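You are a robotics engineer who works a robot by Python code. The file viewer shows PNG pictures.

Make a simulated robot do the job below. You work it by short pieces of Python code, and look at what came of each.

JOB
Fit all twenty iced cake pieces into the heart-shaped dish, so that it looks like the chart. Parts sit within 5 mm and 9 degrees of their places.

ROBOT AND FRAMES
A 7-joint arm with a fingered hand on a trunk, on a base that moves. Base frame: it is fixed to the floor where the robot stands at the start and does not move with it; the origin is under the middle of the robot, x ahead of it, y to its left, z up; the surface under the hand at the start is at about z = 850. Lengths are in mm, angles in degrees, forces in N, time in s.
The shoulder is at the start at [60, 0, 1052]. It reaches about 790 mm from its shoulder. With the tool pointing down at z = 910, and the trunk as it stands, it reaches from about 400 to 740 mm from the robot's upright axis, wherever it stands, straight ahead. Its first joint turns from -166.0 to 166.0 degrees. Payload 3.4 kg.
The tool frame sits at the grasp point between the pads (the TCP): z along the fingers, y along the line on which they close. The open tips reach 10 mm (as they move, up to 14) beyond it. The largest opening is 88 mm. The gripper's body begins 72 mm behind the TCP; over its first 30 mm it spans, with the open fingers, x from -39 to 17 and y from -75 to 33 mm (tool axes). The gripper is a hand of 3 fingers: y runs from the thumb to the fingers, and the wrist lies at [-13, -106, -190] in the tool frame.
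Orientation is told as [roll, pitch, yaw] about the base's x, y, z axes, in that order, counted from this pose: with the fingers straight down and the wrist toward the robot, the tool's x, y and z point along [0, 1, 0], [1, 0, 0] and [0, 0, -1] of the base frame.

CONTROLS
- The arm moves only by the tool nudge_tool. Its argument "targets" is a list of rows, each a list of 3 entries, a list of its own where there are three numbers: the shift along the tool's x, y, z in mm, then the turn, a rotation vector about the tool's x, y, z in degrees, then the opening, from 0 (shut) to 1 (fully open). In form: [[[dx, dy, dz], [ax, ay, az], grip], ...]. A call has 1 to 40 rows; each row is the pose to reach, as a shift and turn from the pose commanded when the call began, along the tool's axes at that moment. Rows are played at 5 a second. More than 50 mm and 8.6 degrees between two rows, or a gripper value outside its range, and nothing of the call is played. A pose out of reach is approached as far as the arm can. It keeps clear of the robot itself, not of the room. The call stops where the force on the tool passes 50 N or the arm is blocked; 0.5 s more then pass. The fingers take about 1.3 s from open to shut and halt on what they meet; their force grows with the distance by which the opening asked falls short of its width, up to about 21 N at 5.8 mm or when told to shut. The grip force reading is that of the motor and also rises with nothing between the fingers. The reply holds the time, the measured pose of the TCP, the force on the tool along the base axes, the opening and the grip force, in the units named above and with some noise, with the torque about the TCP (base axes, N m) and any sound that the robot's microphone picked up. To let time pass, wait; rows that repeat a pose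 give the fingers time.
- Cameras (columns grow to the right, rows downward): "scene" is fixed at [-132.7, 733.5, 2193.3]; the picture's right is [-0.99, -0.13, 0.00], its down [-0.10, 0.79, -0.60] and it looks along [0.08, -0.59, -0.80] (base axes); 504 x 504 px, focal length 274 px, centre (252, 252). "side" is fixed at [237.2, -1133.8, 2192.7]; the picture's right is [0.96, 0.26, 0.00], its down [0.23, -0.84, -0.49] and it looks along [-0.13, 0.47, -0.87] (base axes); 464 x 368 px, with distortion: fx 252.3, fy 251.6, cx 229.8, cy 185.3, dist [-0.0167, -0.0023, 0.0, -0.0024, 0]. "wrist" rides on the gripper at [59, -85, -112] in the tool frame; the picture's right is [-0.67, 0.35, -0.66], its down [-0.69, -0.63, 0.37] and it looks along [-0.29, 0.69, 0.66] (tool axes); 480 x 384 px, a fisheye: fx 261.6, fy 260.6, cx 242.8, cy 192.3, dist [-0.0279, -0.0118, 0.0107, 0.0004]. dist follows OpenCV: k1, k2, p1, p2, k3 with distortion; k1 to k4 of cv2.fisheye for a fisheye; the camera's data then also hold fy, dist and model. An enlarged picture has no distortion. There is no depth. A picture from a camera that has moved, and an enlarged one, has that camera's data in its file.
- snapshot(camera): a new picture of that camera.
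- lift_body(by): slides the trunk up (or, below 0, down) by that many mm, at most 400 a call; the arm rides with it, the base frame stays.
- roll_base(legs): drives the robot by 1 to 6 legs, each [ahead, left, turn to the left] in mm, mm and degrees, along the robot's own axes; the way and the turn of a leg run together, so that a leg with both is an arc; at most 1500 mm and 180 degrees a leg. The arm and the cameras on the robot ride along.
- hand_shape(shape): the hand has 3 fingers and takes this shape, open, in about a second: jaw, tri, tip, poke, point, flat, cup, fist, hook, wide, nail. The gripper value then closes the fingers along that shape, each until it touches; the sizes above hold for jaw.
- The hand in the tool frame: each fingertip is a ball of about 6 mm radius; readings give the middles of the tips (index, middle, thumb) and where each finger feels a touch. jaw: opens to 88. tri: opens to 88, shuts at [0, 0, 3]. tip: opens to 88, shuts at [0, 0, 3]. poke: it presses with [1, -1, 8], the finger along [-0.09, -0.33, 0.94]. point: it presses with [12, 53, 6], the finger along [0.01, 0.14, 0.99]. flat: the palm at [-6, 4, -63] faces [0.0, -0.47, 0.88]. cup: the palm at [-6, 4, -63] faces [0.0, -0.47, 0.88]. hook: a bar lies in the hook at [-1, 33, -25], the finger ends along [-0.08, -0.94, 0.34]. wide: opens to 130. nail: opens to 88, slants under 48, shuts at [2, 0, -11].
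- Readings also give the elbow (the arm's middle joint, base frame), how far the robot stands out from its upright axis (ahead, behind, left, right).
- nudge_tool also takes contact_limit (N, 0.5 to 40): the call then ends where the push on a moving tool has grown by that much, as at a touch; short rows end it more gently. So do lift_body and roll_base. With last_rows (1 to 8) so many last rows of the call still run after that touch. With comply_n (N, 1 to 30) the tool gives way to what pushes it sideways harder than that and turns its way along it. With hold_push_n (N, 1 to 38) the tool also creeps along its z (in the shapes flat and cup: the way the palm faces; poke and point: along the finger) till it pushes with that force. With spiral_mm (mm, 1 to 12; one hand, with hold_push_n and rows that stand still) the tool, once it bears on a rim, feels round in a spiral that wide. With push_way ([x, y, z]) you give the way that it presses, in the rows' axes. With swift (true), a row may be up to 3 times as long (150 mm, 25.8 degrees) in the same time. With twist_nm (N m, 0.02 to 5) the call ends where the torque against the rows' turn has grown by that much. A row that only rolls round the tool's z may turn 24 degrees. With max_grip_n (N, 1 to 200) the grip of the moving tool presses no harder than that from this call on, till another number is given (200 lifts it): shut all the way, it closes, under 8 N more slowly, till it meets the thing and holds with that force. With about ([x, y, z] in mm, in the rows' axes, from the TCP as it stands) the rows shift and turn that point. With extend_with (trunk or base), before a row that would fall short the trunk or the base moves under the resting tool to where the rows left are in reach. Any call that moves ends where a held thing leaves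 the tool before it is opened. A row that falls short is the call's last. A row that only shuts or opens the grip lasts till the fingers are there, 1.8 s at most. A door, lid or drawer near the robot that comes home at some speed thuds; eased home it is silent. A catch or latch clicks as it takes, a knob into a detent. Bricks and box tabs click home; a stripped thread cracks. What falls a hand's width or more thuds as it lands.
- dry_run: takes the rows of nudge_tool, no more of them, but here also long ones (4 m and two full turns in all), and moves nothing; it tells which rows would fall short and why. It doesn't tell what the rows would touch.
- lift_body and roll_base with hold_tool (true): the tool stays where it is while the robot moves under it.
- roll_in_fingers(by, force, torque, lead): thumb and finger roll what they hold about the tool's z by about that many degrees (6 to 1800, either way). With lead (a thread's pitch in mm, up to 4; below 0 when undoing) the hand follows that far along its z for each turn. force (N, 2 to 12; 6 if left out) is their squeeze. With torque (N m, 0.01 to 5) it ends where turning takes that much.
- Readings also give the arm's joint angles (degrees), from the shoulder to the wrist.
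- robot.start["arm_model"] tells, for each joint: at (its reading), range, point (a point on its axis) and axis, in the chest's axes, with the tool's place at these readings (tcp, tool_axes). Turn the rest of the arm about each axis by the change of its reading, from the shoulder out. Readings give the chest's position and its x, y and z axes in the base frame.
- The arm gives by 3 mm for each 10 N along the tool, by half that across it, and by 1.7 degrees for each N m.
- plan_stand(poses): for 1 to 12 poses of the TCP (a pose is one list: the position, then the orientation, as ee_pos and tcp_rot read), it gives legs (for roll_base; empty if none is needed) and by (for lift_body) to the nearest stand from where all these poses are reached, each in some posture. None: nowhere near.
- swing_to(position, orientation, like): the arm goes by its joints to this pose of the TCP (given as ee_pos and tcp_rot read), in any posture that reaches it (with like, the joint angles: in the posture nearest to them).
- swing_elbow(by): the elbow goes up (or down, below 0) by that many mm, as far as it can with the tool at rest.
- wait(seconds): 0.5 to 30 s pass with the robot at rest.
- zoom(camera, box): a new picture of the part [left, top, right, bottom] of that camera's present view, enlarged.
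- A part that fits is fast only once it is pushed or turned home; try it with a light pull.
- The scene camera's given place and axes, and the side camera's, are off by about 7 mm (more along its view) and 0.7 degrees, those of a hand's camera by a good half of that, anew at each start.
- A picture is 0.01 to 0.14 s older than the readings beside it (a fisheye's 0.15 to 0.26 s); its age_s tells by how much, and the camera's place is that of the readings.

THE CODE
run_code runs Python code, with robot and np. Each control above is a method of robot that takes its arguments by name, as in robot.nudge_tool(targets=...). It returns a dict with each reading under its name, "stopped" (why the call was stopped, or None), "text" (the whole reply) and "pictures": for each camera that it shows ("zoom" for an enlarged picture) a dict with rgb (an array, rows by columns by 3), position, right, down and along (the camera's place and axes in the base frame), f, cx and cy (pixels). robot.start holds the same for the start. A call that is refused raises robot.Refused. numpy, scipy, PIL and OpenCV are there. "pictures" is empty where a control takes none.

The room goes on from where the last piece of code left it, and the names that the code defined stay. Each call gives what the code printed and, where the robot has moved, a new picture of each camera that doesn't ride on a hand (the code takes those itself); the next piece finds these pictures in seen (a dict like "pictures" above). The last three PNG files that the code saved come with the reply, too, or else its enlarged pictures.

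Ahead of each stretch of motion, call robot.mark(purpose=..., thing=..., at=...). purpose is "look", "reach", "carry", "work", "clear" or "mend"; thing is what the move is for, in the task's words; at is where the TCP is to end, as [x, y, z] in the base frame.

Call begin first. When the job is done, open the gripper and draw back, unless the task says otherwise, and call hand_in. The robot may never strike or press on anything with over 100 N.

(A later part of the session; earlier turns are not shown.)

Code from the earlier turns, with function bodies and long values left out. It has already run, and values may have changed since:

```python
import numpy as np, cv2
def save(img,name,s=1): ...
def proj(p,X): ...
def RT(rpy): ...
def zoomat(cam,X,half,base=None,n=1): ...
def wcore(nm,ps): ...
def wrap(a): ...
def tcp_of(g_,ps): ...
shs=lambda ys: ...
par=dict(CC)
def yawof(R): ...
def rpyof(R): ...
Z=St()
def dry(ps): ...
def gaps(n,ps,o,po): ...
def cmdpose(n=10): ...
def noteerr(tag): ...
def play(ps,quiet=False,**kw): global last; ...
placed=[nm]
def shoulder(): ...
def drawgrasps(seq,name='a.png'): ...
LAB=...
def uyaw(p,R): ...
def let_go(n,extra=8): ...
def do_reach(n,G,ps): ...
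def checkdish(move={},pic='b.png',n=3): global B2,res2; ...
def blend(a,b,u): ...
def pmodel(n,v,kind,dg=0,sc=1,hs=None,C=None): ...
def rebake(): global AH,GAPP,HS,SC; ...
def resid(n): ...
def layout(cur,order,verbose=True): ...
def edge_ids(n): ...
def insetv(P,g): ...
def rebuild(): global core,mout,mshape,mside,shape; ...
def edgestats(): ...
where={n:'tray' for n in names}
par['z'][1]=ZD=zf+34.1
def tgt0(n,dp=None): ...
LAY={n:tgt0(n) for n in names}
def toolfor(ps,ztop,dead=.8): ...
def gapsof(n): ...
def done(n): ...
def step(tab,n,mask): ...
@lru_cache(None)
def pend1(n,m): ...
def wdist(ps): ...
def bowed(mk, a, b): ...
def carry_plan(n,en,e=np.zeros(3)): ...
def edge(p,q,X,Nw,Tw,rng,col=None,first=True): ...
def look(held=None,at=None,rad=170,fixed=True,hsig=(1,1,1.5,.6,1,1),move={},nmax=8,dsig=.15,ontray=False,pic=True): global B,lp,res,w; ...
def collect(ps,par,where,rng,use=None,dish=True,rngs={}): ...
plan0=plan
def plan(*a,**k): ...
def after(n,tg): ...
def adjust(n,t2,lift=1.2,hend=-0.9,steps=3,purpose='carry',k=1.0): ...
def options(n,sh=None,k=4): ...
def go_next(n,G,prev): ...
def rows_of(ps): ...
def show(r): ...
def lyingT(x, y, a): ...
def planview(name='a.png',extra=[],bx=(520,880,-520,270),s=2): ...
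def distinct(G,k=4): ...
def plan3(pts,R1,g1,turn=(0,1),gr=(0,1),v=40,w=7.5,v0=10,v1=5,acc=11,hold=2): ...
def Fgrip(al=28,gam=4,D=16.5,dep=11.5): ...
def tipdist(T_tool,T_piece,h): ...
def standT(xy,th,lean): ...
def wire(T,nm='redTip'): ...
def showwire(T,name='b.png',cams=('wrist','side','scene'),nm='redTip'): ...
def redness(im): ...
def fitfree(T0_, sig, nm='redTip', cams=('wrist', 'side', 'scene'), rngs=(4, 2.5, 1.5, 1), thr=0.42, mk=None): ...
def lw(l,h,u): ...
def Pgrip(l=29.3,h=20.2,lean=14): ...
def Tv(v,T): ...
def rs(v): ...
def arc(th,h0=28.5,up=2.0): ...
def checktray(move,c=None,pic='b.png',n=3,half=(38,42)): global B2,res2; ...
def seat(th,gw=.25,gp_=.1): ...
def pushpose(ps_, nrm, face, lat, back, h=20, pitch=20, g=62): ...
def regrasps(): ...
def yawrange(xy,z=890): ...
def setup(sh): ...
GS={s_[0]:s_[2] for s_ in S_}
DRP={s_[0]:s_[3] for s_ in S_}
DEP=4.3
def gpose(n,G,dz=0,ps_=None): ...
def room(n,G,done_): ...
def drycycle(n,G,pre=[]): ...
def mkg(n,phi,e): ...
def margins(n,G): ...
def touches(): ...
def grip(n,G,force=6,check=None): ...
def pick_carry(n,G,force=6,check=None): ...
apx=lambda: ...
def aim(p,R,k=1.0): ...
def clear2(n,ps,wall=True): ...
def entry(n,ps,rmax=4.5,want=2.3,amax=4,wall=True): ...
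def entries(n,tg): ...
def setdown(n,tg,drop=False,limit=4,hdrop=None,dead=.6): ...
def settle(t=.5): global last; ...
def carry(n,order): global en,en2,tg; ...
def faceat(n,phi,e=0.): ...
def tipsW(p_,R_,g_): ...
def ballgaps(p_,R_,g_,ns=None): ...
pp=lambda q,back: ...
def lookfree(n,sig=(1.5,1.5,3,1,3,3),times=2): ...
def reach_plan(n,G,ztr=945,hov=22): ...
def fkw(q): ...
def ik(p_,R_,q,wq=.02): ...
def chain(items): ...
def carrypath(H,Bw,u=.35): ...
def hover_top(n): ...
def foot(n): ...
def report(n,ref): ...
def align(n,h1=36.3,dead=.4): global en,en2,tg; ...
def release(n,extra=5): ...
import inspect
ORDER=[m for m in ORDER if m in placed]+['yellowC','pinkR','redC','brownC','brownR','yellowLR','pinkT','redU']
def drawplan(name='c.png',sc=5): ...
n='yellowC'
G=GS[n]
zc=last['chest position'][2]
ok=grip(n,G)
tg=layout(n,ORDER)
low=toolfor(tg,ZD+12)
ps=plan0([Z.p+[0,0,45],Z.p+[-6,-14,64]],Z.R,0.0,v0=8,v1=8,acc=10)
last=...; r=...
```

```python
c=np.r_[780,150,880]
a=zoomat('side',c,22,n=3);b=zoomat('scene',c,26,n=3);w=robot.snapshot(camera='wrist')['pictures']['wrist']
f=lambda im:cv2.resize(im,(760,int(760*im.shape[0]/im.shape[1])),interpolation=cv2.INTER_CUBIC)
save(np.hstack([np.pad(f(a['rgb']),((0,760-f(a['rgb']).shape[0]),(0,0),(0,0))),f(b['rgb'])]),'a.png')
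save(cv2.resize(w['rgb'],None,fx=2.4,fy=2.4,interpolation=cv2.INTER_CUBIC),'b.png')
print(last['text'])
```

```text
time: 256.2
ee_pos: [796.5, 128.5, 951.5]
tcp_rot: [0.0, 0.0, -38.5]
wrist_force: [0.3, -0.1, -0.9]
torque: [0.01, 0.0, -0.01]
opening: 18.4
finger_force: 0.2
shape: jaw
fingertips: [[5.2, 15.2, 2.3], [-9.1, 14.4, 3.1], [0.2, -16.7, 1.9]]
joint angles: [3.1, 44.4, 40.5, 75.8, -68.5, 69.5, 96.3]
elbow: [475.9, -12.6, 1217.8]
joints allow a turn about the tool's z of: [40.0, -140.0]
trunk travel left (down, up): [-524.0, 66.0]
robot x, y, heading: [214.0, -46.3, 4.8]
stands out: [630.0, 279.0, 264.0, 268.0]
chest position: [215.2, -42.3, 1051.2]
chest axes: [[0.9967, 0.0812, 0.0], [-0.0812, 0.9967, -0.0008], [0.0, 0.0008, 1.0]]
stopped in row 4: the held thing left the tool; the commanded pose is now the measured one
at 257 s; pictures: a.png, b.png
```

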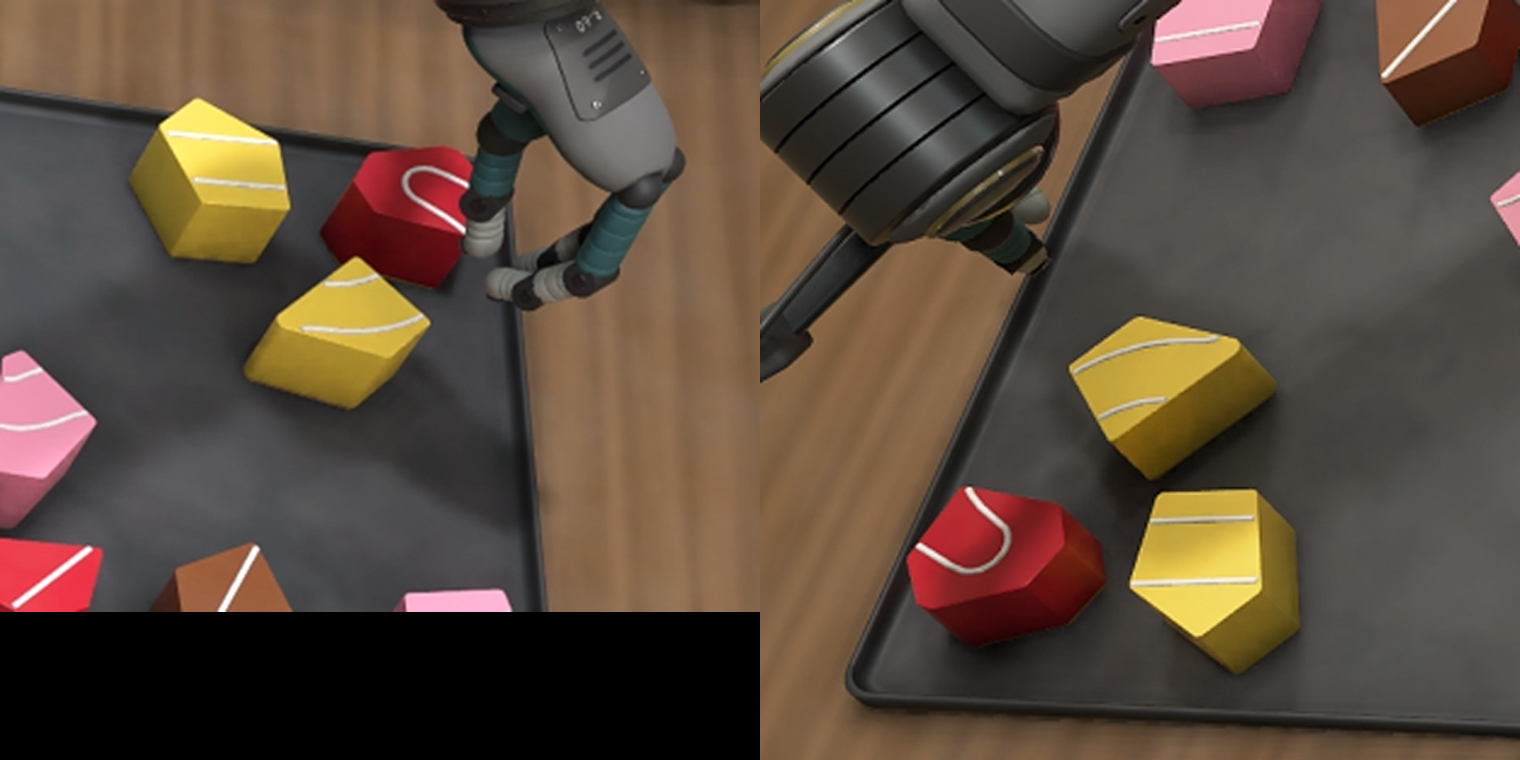

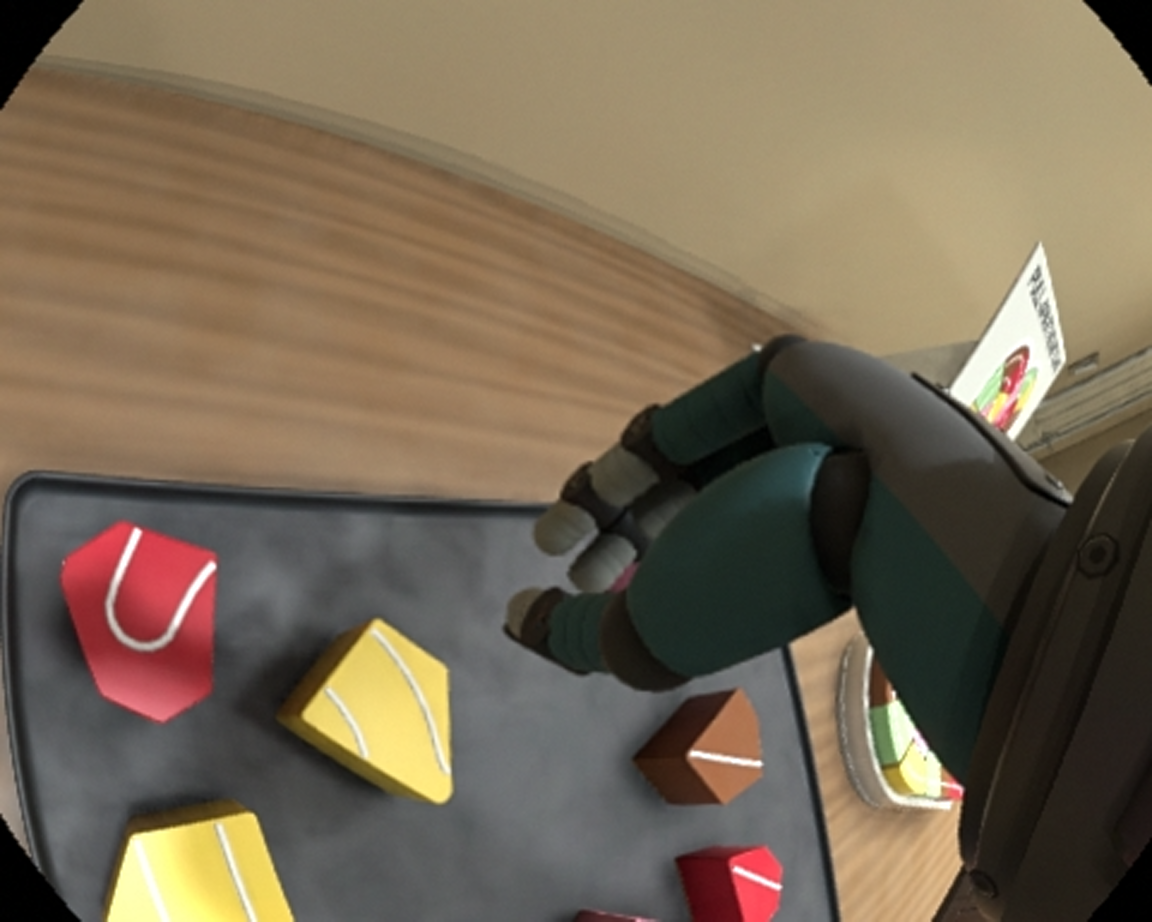

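```python
old=par[n].copy();where[n]='tray';par[n]=par[n][:3].copy()
# coarse guess from the side view corners
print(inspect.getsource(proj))
for i,(p_,R_,r_) in enumerate(Z.log):
    if r_.get('touch') is not None and r_['finger_force']>2:
        t=[x for x in r_['touch'] if x is not None and len(x)==3]
        print(i,r_['time'],np.round(p_),round(yawof(R_)),'op',r_['opening'],'F',r_['finger_force'],'tips',np.array(r_['fingertips']).round(1).tolist(),'touch',r_['touch'])
```

```text
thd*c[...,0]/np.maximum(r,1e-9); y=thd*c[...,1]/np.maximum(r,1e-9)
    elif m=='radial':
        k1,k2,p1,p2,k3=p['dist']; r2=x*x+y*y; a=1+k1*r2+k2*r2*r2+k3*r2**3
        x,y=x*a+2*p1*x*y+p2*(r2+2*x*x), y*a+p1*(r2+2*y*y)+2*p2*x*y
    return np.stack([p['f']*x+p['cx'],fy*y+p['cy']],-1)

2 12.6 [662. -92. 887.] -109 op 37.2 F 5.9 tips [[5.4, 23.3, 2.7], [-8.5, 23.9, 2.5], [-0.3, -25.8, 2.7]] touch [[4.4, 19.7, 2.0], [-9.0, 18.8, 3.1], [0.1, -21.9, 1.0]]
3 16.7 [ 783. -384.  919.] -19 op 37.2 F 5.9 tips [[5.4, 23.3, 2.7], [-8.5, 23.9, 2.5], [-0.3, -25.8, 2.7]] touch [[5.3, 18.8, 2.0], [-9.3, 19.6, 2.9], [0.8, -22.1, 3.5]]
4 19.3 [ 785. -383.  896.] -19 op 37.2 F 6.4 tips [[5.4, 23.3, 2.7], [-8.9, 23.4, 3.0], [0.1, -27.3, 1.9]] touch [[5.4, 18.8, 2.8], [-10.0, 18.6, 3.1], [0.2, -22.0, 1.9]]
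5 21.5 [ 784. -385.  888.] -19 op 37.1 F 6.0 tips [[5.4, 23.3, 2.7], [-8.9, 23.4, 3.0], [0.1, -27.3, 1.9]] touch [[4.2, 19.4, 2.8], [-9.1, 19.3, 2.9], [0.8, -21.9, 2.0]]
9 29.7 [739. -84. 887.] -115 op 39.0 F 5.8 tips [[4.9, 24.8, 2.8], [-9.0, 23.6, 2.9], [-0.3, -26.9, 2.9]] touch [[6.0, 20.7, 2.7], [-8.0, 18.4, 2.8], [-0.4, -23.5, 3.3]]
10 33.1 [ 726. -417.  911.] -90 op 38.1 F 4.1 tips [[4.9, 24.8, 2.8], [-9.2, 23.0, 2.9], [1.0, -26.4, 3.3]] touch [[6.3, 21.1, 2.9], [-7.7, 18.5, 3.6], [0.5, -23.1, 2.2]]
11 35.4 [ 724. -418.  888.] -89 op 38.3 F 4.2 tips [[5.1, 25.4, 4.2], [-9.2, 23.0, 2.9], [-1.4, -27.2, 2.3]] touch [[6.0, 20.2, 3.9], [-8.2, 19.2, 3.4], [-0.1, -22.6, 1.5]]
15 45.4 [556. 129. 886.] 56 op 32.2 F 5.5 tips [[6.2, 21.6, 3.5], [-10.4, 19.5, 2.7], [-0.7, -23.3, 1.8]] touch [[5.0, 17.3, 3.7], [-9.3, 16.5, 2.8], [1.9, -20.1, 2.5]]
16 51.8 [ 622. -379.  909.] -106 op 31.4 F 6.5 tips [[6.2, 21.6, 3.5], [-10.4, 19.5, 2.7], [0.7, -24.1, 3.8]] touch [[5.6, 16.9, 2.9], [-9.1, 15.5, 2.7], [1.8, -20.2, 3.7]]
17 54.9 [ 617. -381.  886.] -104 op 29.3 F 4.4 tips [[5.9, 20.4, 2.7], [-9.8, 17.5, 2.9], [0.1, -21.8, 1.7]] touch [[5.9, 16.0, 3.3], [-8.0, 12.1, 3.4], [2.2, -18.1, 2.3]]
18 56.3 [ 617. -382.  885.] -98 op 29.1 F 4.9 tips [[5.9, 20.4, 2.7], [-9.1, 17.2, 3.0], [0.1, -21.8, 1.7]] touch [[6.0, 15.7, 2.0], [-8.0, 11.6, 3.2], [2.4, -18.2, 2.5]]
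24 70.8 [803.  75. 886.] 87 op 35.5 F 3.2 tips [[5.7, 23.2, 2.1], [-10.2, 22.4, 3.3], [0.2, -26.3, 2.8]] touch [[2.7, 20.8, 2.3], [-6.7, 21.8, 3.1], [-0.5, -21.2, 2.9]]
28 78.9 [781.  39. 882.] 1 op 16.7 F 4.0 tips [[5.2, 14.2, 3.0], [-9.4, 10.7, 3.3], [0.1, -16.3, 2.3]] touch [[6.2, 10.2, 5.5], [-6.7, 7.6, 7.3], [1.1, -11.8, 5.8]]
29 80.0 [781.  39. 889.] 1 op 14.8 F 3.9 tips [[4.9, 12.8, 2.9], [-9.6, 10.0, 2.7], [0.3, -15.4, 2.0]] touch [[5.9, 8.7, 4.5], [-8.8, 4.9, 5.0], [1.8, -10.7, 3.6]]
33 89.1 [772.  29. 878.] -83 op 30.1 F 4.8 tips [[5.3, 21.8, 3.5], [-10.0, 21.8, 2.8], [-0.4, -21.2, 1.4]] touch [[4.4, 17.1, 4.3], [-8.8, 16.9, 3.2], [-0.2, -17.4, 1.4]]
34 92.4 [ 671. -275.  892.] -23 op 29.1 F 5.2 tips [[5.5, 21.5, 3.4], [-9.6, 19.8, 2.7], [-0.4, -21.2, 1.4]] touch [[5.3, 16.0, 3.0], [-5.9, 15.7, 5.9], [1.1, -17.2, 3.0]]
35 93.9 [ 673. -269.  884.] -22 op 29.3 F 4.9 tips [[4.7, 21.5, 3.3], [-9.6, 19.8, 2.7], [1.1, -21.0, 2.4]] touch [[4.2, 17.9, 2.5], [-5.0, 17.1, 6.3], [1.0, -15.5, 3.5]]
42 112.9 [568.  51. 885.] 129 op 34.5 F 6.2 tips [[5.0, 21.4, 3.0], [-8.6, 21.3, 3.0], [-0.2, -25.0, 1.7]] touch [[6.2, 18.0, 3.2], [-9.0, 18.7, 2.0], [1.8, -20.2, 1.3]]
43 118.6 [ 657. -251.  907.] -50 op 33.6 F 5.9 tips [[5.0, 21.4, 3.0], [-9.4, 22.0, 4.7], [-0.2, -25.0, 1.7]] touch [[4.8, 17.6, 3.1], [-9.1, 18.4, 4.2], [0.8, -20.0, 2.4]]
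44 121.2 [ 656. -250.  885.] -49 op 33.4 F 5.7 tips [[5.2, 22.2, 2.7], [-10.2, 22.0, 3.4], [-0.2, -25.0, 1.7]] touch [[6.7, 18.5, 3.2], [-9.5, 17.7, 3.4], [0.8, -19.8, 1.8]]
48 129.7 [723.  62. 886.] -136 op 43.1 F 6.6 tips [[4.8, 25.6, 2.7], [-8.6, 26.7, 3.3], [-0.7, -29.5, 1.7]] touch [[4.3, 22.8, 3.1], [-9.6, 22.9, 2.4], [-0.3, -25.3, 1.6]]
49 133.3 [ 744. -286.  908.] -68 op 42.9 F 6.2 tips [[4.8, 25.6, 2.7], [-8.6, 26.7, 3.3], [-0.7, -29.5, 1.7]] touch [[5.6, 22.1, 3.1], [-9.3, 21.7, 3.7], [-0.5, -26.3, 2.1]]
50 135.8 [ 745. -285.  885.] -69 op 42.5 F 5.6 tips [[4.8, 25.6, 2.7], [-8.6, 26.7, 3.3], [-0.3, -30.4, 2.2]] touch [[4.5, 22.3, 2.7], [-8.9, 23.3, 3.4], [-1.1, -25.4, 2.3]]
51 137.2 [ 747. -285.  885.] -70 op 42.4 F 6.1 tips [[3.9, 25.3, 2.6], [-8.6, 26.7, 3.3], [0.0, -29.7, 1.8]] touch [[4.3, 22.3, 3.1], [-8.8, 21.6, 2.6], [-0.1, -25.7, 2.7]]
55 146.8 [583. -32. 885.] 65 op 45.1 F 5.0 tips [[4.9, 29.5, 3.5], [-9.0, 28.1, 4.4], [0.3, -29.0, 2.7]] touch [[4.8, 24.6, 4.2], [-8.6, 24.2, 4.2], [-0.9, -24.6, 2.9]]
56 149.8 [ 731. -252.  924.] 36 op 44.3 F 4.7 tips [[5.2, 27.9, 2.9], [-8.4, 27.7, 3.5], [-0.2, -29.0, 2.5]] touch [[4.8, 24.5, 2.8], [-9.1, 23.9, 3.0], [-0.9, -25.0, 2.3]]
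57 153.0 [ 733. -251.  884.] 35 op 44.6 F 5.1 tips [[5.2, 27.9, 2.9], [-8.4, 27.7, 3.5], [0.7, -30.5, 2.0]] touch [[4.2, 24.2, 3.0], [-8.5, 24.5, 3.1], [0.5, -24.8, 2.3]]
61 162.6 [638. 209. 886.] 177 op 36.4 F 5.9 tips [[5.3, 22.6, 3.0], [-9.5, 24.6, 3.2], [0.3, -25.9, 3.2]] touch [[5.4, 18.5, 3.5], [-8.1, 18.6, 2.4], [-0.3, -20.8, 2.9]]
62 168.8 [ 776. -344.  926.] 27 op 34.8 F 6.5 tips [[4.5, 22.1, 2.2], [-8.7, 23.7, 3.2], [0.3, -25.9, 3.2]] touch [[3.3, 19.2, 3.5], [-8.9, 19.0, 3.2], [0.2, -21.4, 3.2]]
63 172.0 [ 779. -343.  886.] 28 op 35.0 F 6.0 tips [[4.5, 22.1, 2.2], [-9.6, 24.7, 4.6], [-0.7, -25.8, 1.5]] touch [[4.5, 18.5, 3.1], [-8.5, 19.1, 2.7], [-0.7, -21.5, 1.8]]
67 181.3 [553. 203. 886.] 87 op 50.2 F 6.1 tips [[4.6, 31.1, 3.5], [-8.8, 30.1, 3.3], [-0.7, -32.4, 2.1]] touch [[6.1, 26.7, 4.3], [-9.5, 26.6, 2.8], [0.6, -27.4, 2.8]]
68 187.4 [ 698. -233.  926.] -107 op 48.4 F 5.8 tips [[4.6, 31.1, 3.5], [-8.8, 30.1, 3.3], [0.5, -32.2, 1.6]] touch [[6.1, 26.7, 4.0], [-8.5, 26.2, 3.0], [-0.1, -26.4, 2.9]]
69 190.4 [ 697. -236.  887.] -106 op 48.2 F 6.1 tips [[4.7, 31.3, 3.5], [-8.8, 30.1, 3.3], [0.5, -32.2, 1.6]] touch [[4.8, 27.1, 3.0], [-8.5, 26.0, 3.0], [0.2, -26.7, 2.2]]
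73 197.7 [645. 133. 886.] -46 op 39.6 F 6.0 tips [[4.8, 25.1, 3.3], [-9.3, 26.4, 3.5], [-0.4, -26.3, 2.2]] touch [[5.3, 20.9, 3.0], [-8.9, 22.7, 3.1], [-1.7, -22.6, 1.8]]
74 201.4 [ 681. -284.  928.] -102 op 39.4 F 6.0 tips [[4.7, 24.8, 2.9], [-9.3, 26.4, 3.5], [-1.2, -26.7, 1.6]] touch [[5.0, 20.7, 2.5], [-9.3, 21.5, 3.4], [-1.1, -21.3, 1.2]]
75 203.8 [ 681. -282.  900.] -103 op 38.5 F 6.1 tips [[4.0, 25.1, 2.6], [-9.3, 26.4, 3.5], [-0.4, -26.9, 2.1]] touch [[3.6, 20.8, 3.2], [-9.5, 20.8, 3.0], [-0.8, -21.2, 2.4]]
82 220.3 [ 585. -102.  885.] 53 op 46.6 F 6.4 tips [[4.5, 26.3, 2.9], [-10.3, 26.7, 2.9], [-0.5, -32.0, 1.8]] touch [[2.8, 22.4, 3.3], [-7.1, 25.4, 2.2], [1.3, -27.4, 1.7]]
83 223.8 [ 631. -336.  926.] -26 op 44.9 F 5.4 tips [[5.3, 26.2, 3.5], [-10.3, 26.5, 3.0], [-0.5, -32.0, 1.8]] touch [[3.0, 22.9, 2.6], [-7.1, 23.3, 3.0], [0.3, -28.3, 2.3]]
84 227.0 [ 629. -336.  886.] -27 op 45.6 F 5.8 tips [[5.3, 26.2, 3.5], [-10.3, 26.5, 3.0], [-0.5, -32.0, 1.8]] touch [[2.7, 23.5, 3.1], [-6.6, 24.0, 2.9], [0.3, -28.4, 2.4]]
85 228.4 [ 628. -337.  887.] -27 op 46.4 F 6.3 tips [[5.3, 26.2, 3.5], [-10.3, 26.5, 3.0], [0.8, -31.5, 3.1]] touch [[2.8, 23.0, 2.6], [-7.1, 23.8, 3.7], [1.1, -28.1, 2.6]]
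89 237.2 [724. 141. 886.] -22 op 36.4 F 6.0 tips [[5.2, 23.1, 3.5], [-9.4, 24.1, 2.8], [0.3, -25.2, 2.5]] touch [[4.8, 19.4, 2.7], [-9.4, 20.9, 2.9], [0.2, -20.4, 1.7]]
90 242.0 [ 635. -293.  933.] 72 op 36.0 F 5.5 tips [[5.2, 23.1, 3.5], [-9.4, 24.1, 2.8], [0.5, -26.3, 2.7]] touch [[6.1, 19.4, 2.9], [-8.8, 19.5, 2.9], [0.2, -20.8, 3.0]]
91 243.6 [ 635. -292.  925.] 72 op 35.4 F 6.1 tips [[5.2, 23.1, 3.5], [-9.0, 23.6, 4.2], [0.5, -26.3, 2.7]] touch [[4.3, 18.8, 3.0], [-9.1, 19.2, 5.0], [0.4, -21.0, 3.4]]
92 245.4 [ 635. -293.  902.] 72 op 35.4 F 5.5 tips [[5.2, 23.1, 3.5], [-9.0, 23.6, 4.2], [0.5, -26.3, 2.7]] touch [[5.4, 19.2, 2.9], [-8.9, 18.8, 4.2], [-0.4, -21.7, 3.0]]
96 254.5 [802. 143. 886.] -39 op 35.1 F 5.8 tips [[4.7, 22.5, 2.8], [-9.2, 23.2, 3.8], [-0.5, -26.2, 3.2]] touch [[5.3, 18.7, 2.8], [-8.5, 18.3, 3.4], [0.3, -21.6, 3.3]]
at 257 s; pictures: none, as the robot has not moved
```

```python
def backp(p,uv,z):
    X=np.r_[780.,150.,z]
    for _ in range(8):
        J=np.stack([proj(p,X+d)-proj(p,X) for d in ([1,0,0],[0,1,0])],1);X[:2]+=np.linalg.solve(J,np.array(uv)-proj(p,X))
    return X
s=b['rgb'].shape[1]/760;cs=np.array([backp(b,np.array([u-760,v])*s,888.9)[:2] for u,v in [(1141,317),(1241,337),(1114,444),(1070,369)]]);print(cs.round(1))
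best=None
for yaw in np.arange(20,90,1.):
    for dx in np.arange(-6,6.1,1):
        for dy in np.arange(-6,6.1,1):
            q=np.r_[cs.mean(0)+[dx,dy],yaw];P=wcore(n,q);e=((np.linalg.norm(cs[:,None]-P[None],axis=2).min(1)-2)**2).sum()
            if best is None or e<best[0]: best=(e,q)
print(best);par[n]=best[1]
checktray({n:(3,3,6),'redU':(.6,.6,1.2),'yellowLR':(.6,.6,1.2)},c=np.r_[770,170,885],half=(26,30))
Z.p,Z.R=cmdpose();Z.g=18.4/88
look(move={n:(1,1,2),'redU':(.4,.4,1),'yellowLR':(.4,.4,1)})
print(room(n,G,placed),{o:round(float(gaps(n,par[n],o,par[o]).min()),1) for o in ('redU','yellowLR')})
```

```text
[[789.2 128.2]
 [748.9 131.4]
 [774.8 178.7]
 [805.  152. ]]
(np.float64(1.2514052709132142), array([776.46415467, 148.56328138,  50.        ]))
   yellowC [769.91 147.4   47.37] chg [-6.56 -1.17 -2.63] sd [0.12 0.12 0.31] 184 94%
   yellowLR [717.06 215.15 324.03] chg [ 0.13 -0.02 -0.12] sd [0.11 0.13 0.35] 174 99%
   redU [794.9  221.14 113.59] chg [-0.01 -0.1  -0.19] sd [0.14 0.12 0.51] 132 96%
tool [798.27 129.72 951.19] [  0.09  -0.13 -38.43] -cmd [ 3.75 -2.09  1.04] [ 0.11 -0.04  0.2 ] -ee [ 1.8  1.2 -0.3] -cam [ 0.6 -0.2  0.5] sd [0.17 0.24 0.19] dish [0.03 0.04 0.  ] 95/95 0/0 0/0
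   yellowC [769.81 147.41  47.44] chg [-0.1   0.01  0.07] sd [0.11 0.11 0.25] 121/123 83/90 88/92
   yellowLR [716.95 215.27 324.24] chg [-0.11  0.12  0.21] sd [0.11 0.12 0.23] 147/147 94/98 77/77
   redU [794.95 221.2  113.64] chg [0.05 0.07 0.06] sd [0.13 0.12 0.33] 85/113 39/48 80/80
({}, {'redT': -19.0, 'pinkCL': 0.5}) {'redU': 26.4, 'yellowLR': 31.3}
at 257 s; pictures: scene, side, b.png, a.png
```

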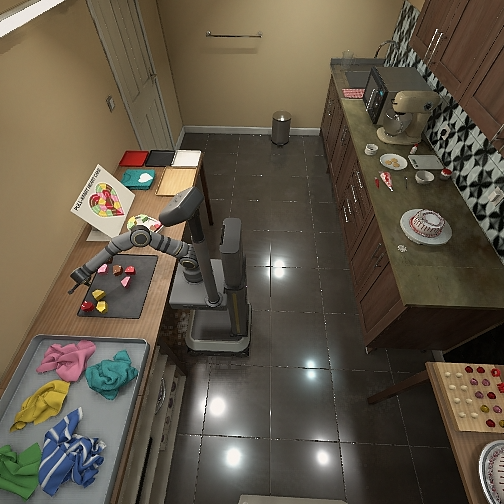

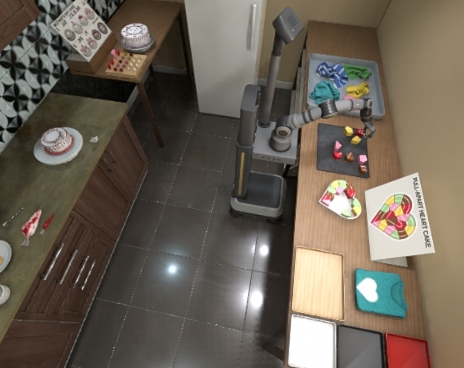

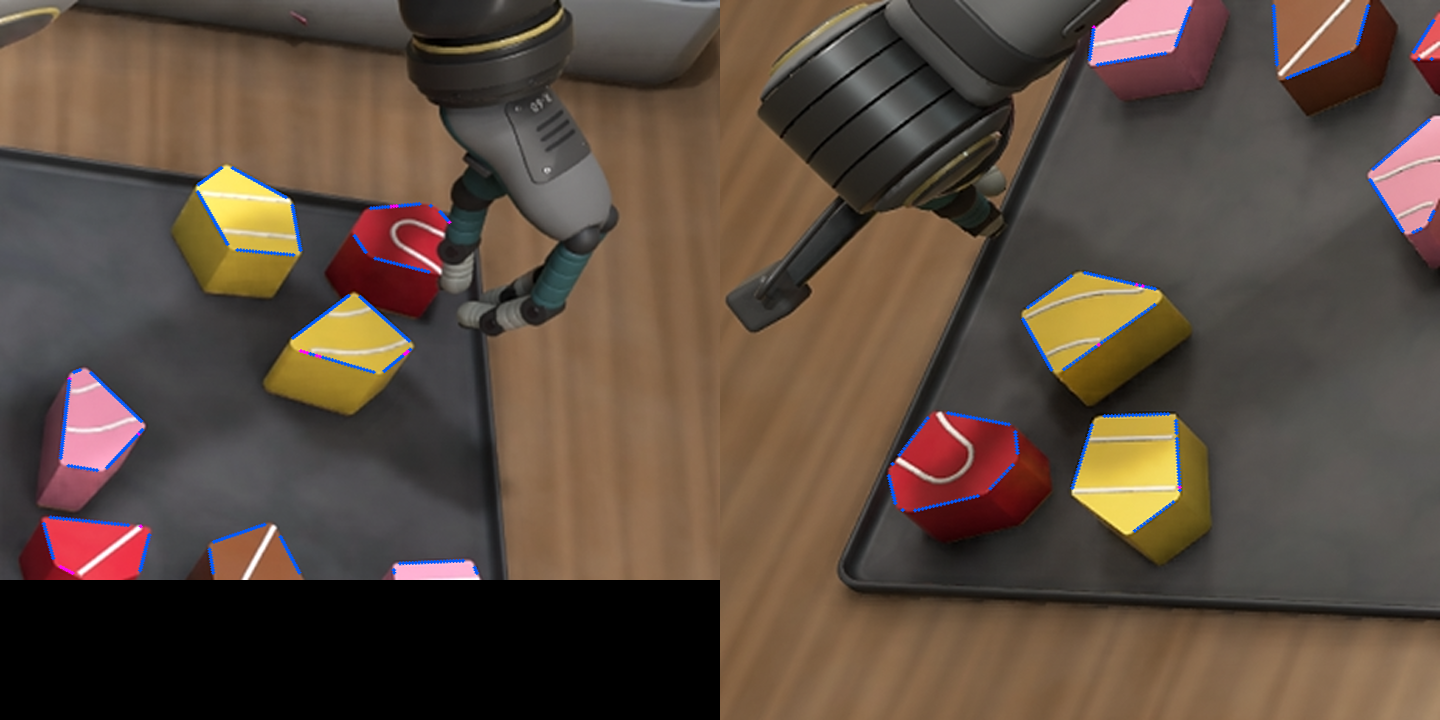

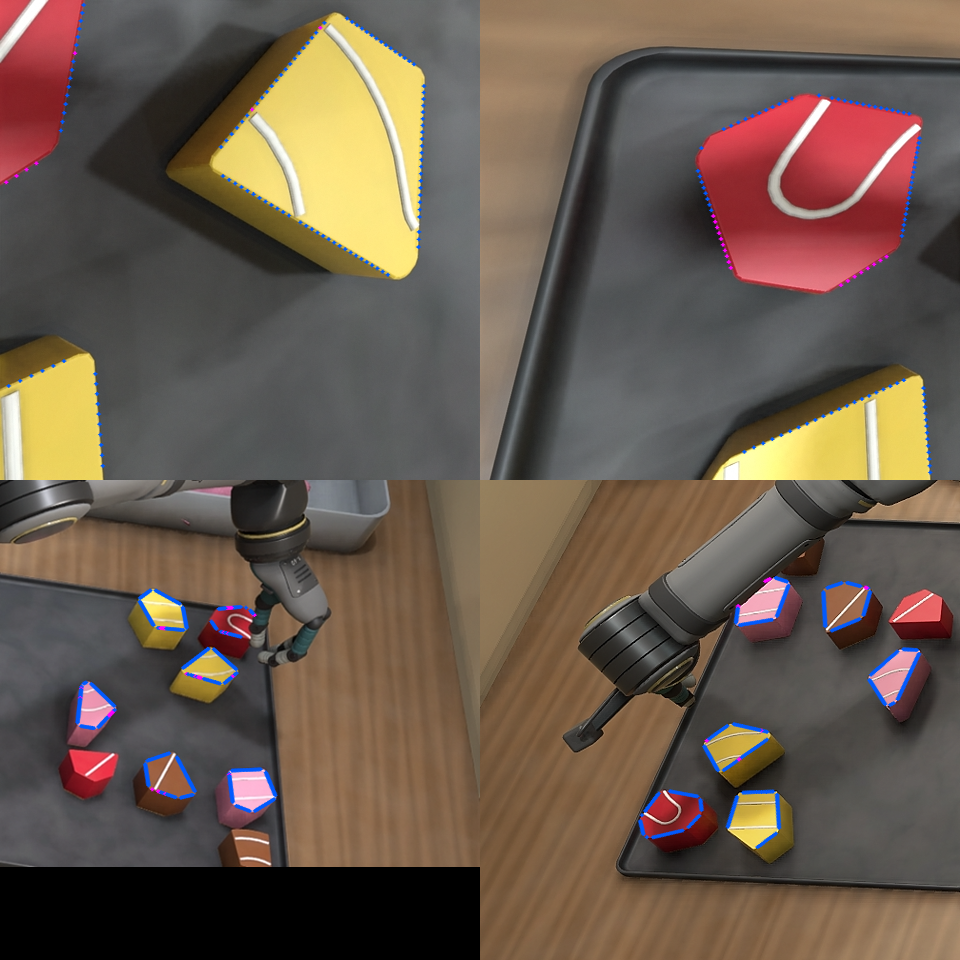

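```python
DRD=5.0
def gpose(n,G,dz=0,ps_=None):
    t,x,y,psi=tcp_of(G,par[n] if ps_ is None else ps_);return np.r_[t[0]+.9*y[0],par['z'][0]-(DRD if DRP[n] else DEP)+dz],RT([0,0,psi[0]])
exec(inspect.getsource(grip).replace("2.9 if DRP[n]","DRD if DRP[n]")) if False else None
G=GS[n]=mkg(n,280,4.);print(G.round(1),margins(n,G),room(n,G,placed),DEP)
noteerr('pickhover')
hp,hR=gpose(n,G,22);hp=hp-[2,0,0]
ps=plan([np.r_[hp[:2],Z.p[2]-14],hp],hR,(G[4]+10)/88,turn=(0,10),gr=(0,14),v0=8,v1=3,acc=8);print(len(ps),dry(ps))
robot.mark(purpose='mend',thing=LAB[n],at=gpose(n,G)[0].round().tolist())
r=play(ps);look(move={n:(.5,.5,1)});noteerr('pickhover')
```

```text
[  0.  280.    4.    2.4  40.9   0.5  -2.1  -2.1   3.5] [[-12.0, 6.5], [-4.5, 12.0], [-12.0, 12.0]] ({}, {'redT': -19.0, 'pinkCL': 1.8}) 4.3
7 every row is in reach
{'time': 258.3, 'ee_pos': [774.8, 147.5, 907.1], 'wrist_force': [-0.5, 0.0, -0.4], 'opening': 48.9, 'finger_force': 0.0, 'fingertips': [[4.9, 30.6, 2.8], [-10.3, 32.0, 3.7], [0.3, -32.8, 2.0]], 'joint angles': [2.7, 43.6, 39.2, 86.0, -72.1, 61.6, 101.6], 'elbow': [472.4, -14.0, 1221.1]} ['mean force: [-0.03, -0.42, 0.01]', 'trunk travel left (down, up): [-524.0, 66.0]']
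tool [775.3  147.01 907.98] [  0.32   0.02 -32.34] -cmd [ 2.59 -2.01  2.12] [0.32 0.02 0.22] -ee [ 0.5 -0.5  0.9] -cam [-0.   0.4  0.7] sd [0.12 0.18 0.13] dish [ 0.04  0.01 -0.01] 33/34 0/0 0/0
   yellowC [769.82 147.33  47.38] chg [ 0.01 -0.07 -0.06] sd [0.1  0.1  0.27] 90/92 79/91 67/77
at 258 s; pictures: scene, side, a.png
```

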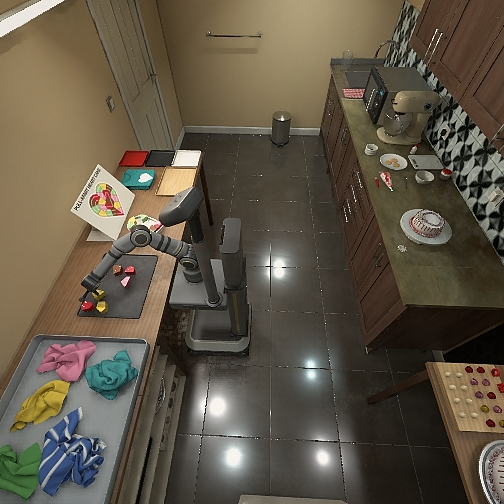

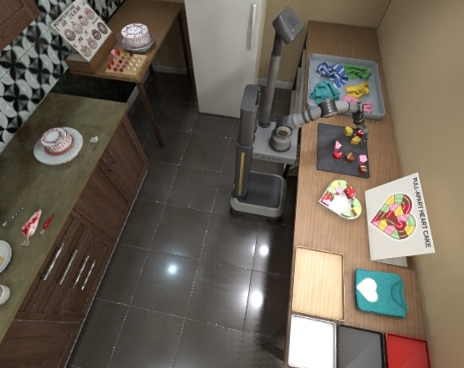

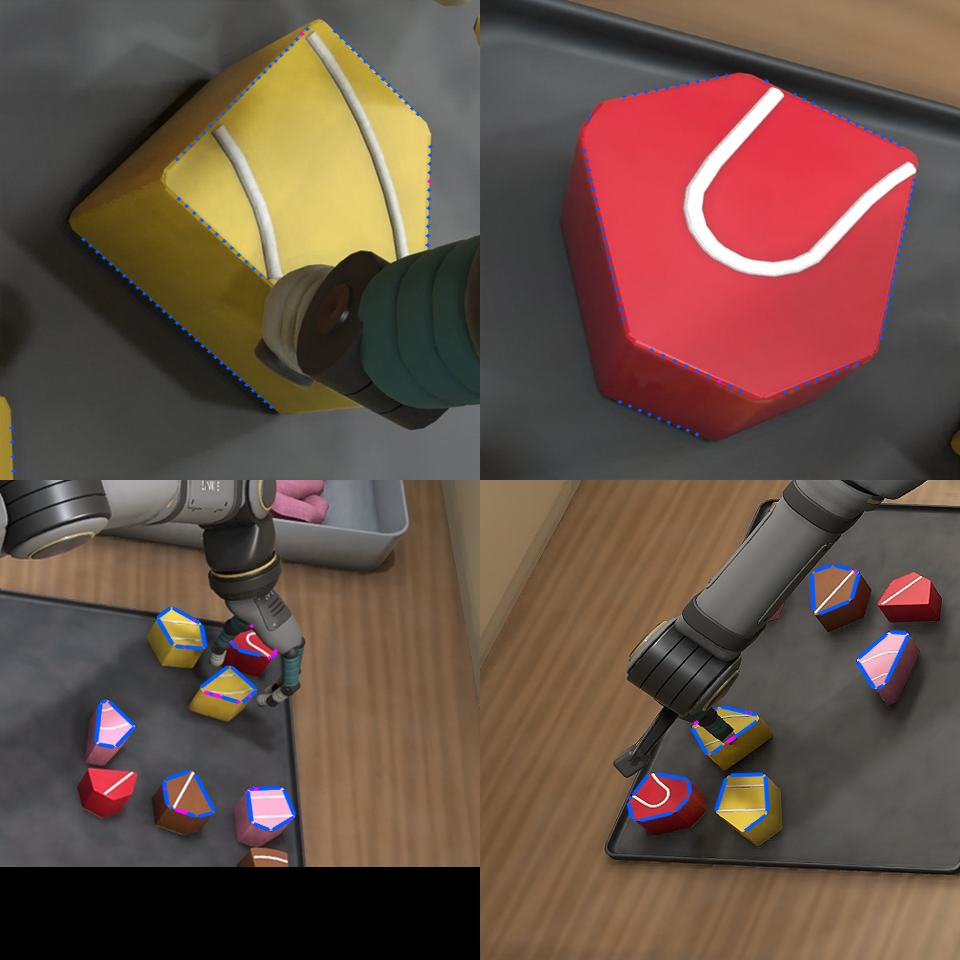

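```python
p_,R_=cmdpose(16);print(p_-Z.p,rpyof(R_)-rpyof(Z.R),Z.tp-p_,np.array(last['ee_pos'])-p_)
look(move={n:(.3,.3,.6)});print(Z.tp-p_)
```

```text
[ 2.43820359 -2.28911219  0.51347154] [0.14194807 0.06047295 0.23097787] [0.14963879 0.28111865 1.60644079] [-0.35409825  0.76901924  0.72577981]
tool [775.3  147.01 907.99] [  0.32   0.02 -32.34] -cmd [ 2.58 -2.01  2.13] [0.32 0.02 0.22] -ee [ 0.5 -0.5  0.9] -cam [-0.   0.4  0.7] sd [0.12 0.18 0.13] dish [ 0.03  0.01 -0.  ] 34/35 0/0 0/0
   yellowC [769.82 147.33  47.38] chg [-0.01 -0.   -0.  ] sd [0.1  0.1  0.25] 91/92 79/91 68/77
[0.14327264 0.28106322 1.61159538]
at 258 s; pictures: scene, side, a.png
```

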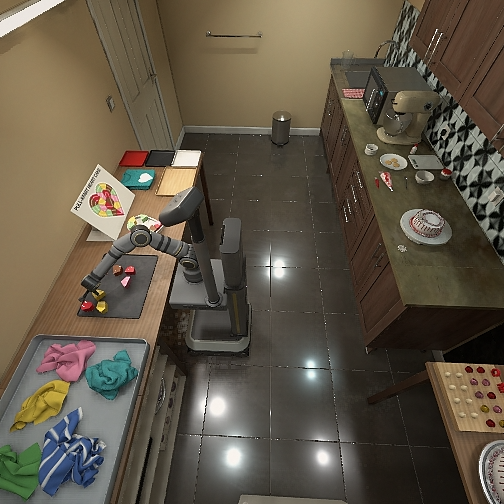

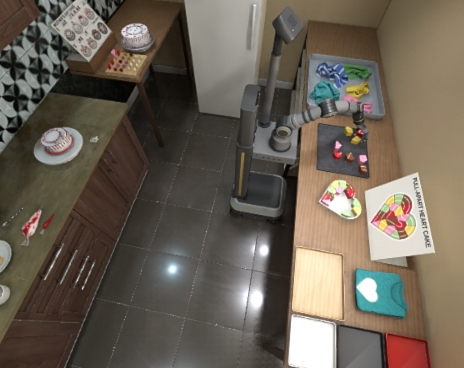

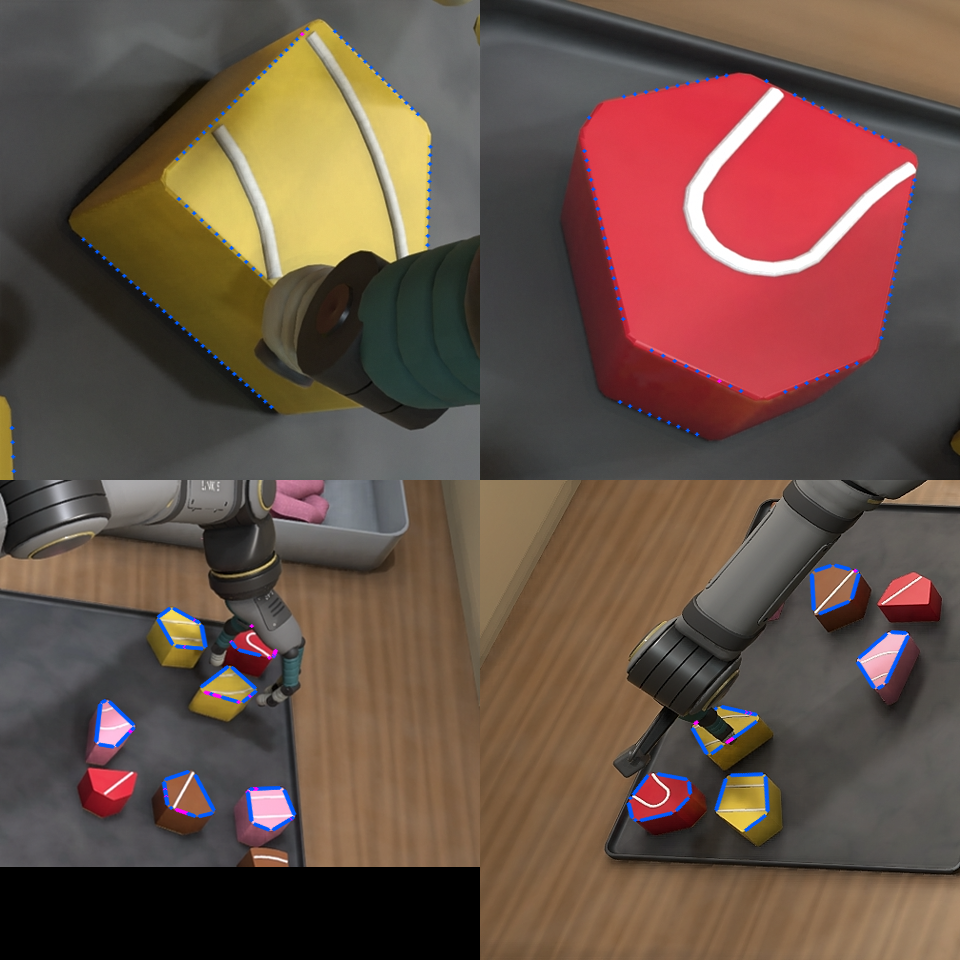

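```python
Z.p,Z.R=p_,R_;noteerr('pickhover')
def grip(n,G,force=6,check=None,purpose='reach'):
    gp,gR=aim(*gpose(n,G));H=Z.p[2]-gp[2];ps=[]
    for u,f in ((.7,.25),(1,.55),(1,.8),(1,.95),(1,1))+(((1,1),) if check else ()):
        p_,R_=blend((Z.p,Z.R),(gp,gR),u);p_[2]=Z.p[2]-H*f;ps.append((p_,R_,Z.g))
    robot.mark(purpose=purpose,thing=LAB[n],at=gp.round().tolist())
    r=play(ps,quiet=True,contact_limit=4)
    if r['stopped']: show(r);return False
    if check:
        look(move={n:(.4,.4,1)});g0,R0=gpose(n,G);dv=R0.T@(g0-Z.tp);print('  before closing, off (tool axes)',dv.round(2))
        if abs(dv[0])>check: play([(Z.p+R0@[dv[0],dv[1],0],Z.R,Z.g)],quiet=True)
    r=play([(Z.p,Z.R,0.0)],max_grip_n=force)
    look(n,ontray=True);print('  err',noteerr('grasp')[0].round(2),'in hand',Z.inhand[:3,3].round(1),'planned',np.round([-G[2],-G[3],-(DRD if DRP[n] else DEP)],1),'turn',wrap(yawof(Z.tR)-par[n][2]-G[1]).round(1))
    return True
ok=grip(n,G,purpose='mend');print(ok,touches(),last['opening']+4.2,G[4])
```

```text
{'time': 261.3, 'ee_pos': [773.8, 148.8, 883.4], 'wrist_force': [-0.2, 0.6, -0.2], 'opening': 36.4, 'finger_force': 5.8, 'fingertips': [[4.5, 24.4, 1.7], [-10.2, 24.4, 3.4], [-0.3, -24.7, 2.7]], 'joint angles': [0.9, 46.1, 37.2, 86.3, -74.3, 60.3, 104.6], 'elbow': [479.5, -2.9, 1213.9]} ['mean force: [0.07, 0.06, 0.09]', 'touch: [[5.0, 20.3, 2.7], [-9.3, 20.3, 2.9], [0.4, -21.6, 2.7]]', 'trunk travel left (down, up): [-524.0, 66.0]']
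tool [774.56 148.74 883.42] [ -0.08  -0.28 -32.34] -cmd [0.76 0.09 0.16] [ 0.03 -0.3   0.28] -ee [ 0.8 -0.1  0. ] -cam [ 0.6 -0.8 -1. ] sd [0.13 0.16 0.12] dish [0. 0. 0.] 0/0 0/0 0/0
   yellowC [770.18 147.04  47.59 888.81   0.75   0.13] chg [ 0.37 -0.29  0.21 -0.05  0.75  0.13] sd [0.13 0.13 0.33 0.13 0.32 0.3 ] 91/98 69/90 41/54
  err [0.76 0.09 0.16] in hand [-3.8 -2.8 -5.4] planned [-4.  -2.4 -5. ] turn 0.1
True 3 40.6 40.90949792333613
at 261 s; pictures: scene, side, a.png
```

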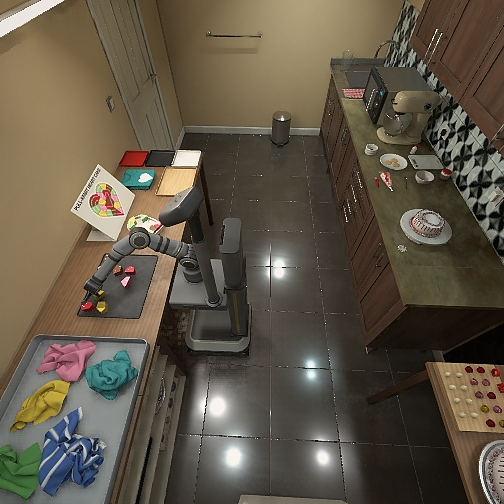

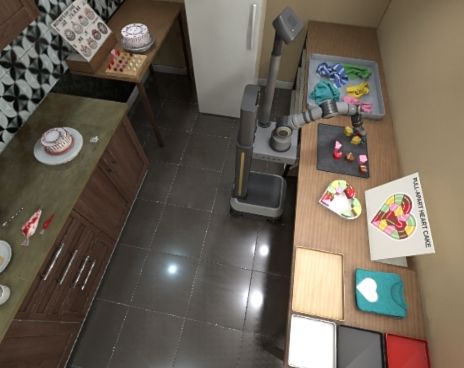

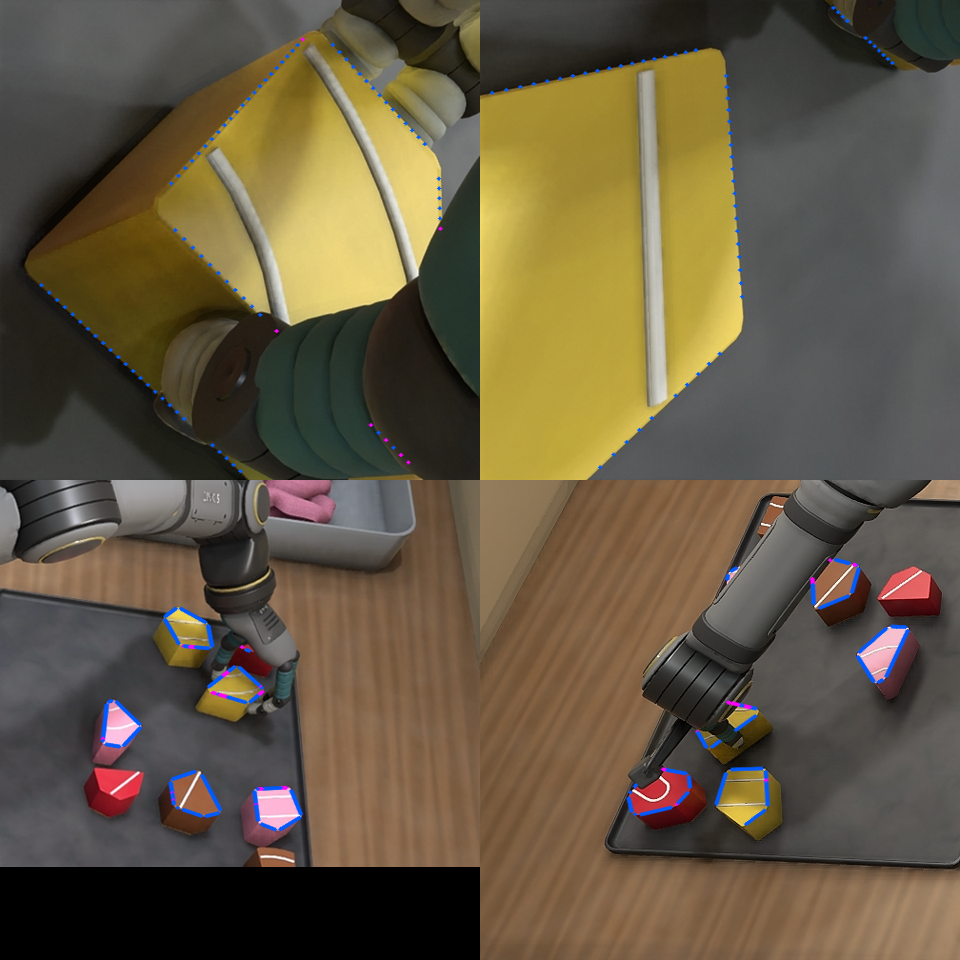

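```python
low=toolfor(tg,ZD+15)
robot.mark(purpose='carry',thing=LAB[n],at=low[0].round().tolist())
ps=plan0([Z.p+[0,0,45],Z.p+[-3,-12,64]],Z.R,0.0,v0=3,v1=4,acc=4);print(len(ps),[round(p[2]-Z.p[2]) for p,_,_ in ps],dry(ps))
r=play(ps)
if not r['stopped']:
    look(n,hsig=(1.5,1.5,2.5,1,1.5,1.5));print(Z.inhand[:3,3].round(1),touches())
```

```text
7 [5, 13, 25, 39, 52, 59, 64] every row is in reach
{'time': 263.1, 'ee_pos': [771.2, 136.7, 948.1], 'wrist_force': [-0.7, -0.3, 0.4], 'opening': 35.5, 'finger_force': 6.0, 'fingertips': [[4.5, 24.4, 1.7], [-10.2, 24.4, 3.4], [-0.5, -25.6, 3.2]], 'joint angles': [5.7, 38.8, 42.1, 86.3, -68.8, 64.1, 96.9], 'elbow': [457.3, -20.1, 1238.8]} ['touch: [[5.1, 19.8, 3.0], [-10.2, 18.9, 2.9], [-1.0, -21.5, 3.4]]', 'trunk travel left (down, up): [-524.0, 66.0]']
tool [772.9  139.19 944.69] [  0.01  -0.29 -32.41] -cmd [ 2.1   2.54 -2.56] [ 0.12 -0.31  0.21] -ee [ 1.7  2.5 -3.4] -cam [ 1.2  1.4 -2.6] sd [0.15 0.21 0.15] dish [0.04 0.08 0.  ] 119/120 0/0 0/0
  held yellowC [768.35 136.87  48.52 950.53   1.21   0.3 ] slip [-0.17 -0.61  1.    0.44  0.4   0.22] sd [0.14 0.15 0.37 0.19 0.43 0.44] 78/96 50/82 0/63
[-4.4 -2.6 -5.8] 3
at 263 s; pictures: scene, side, a.png
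```

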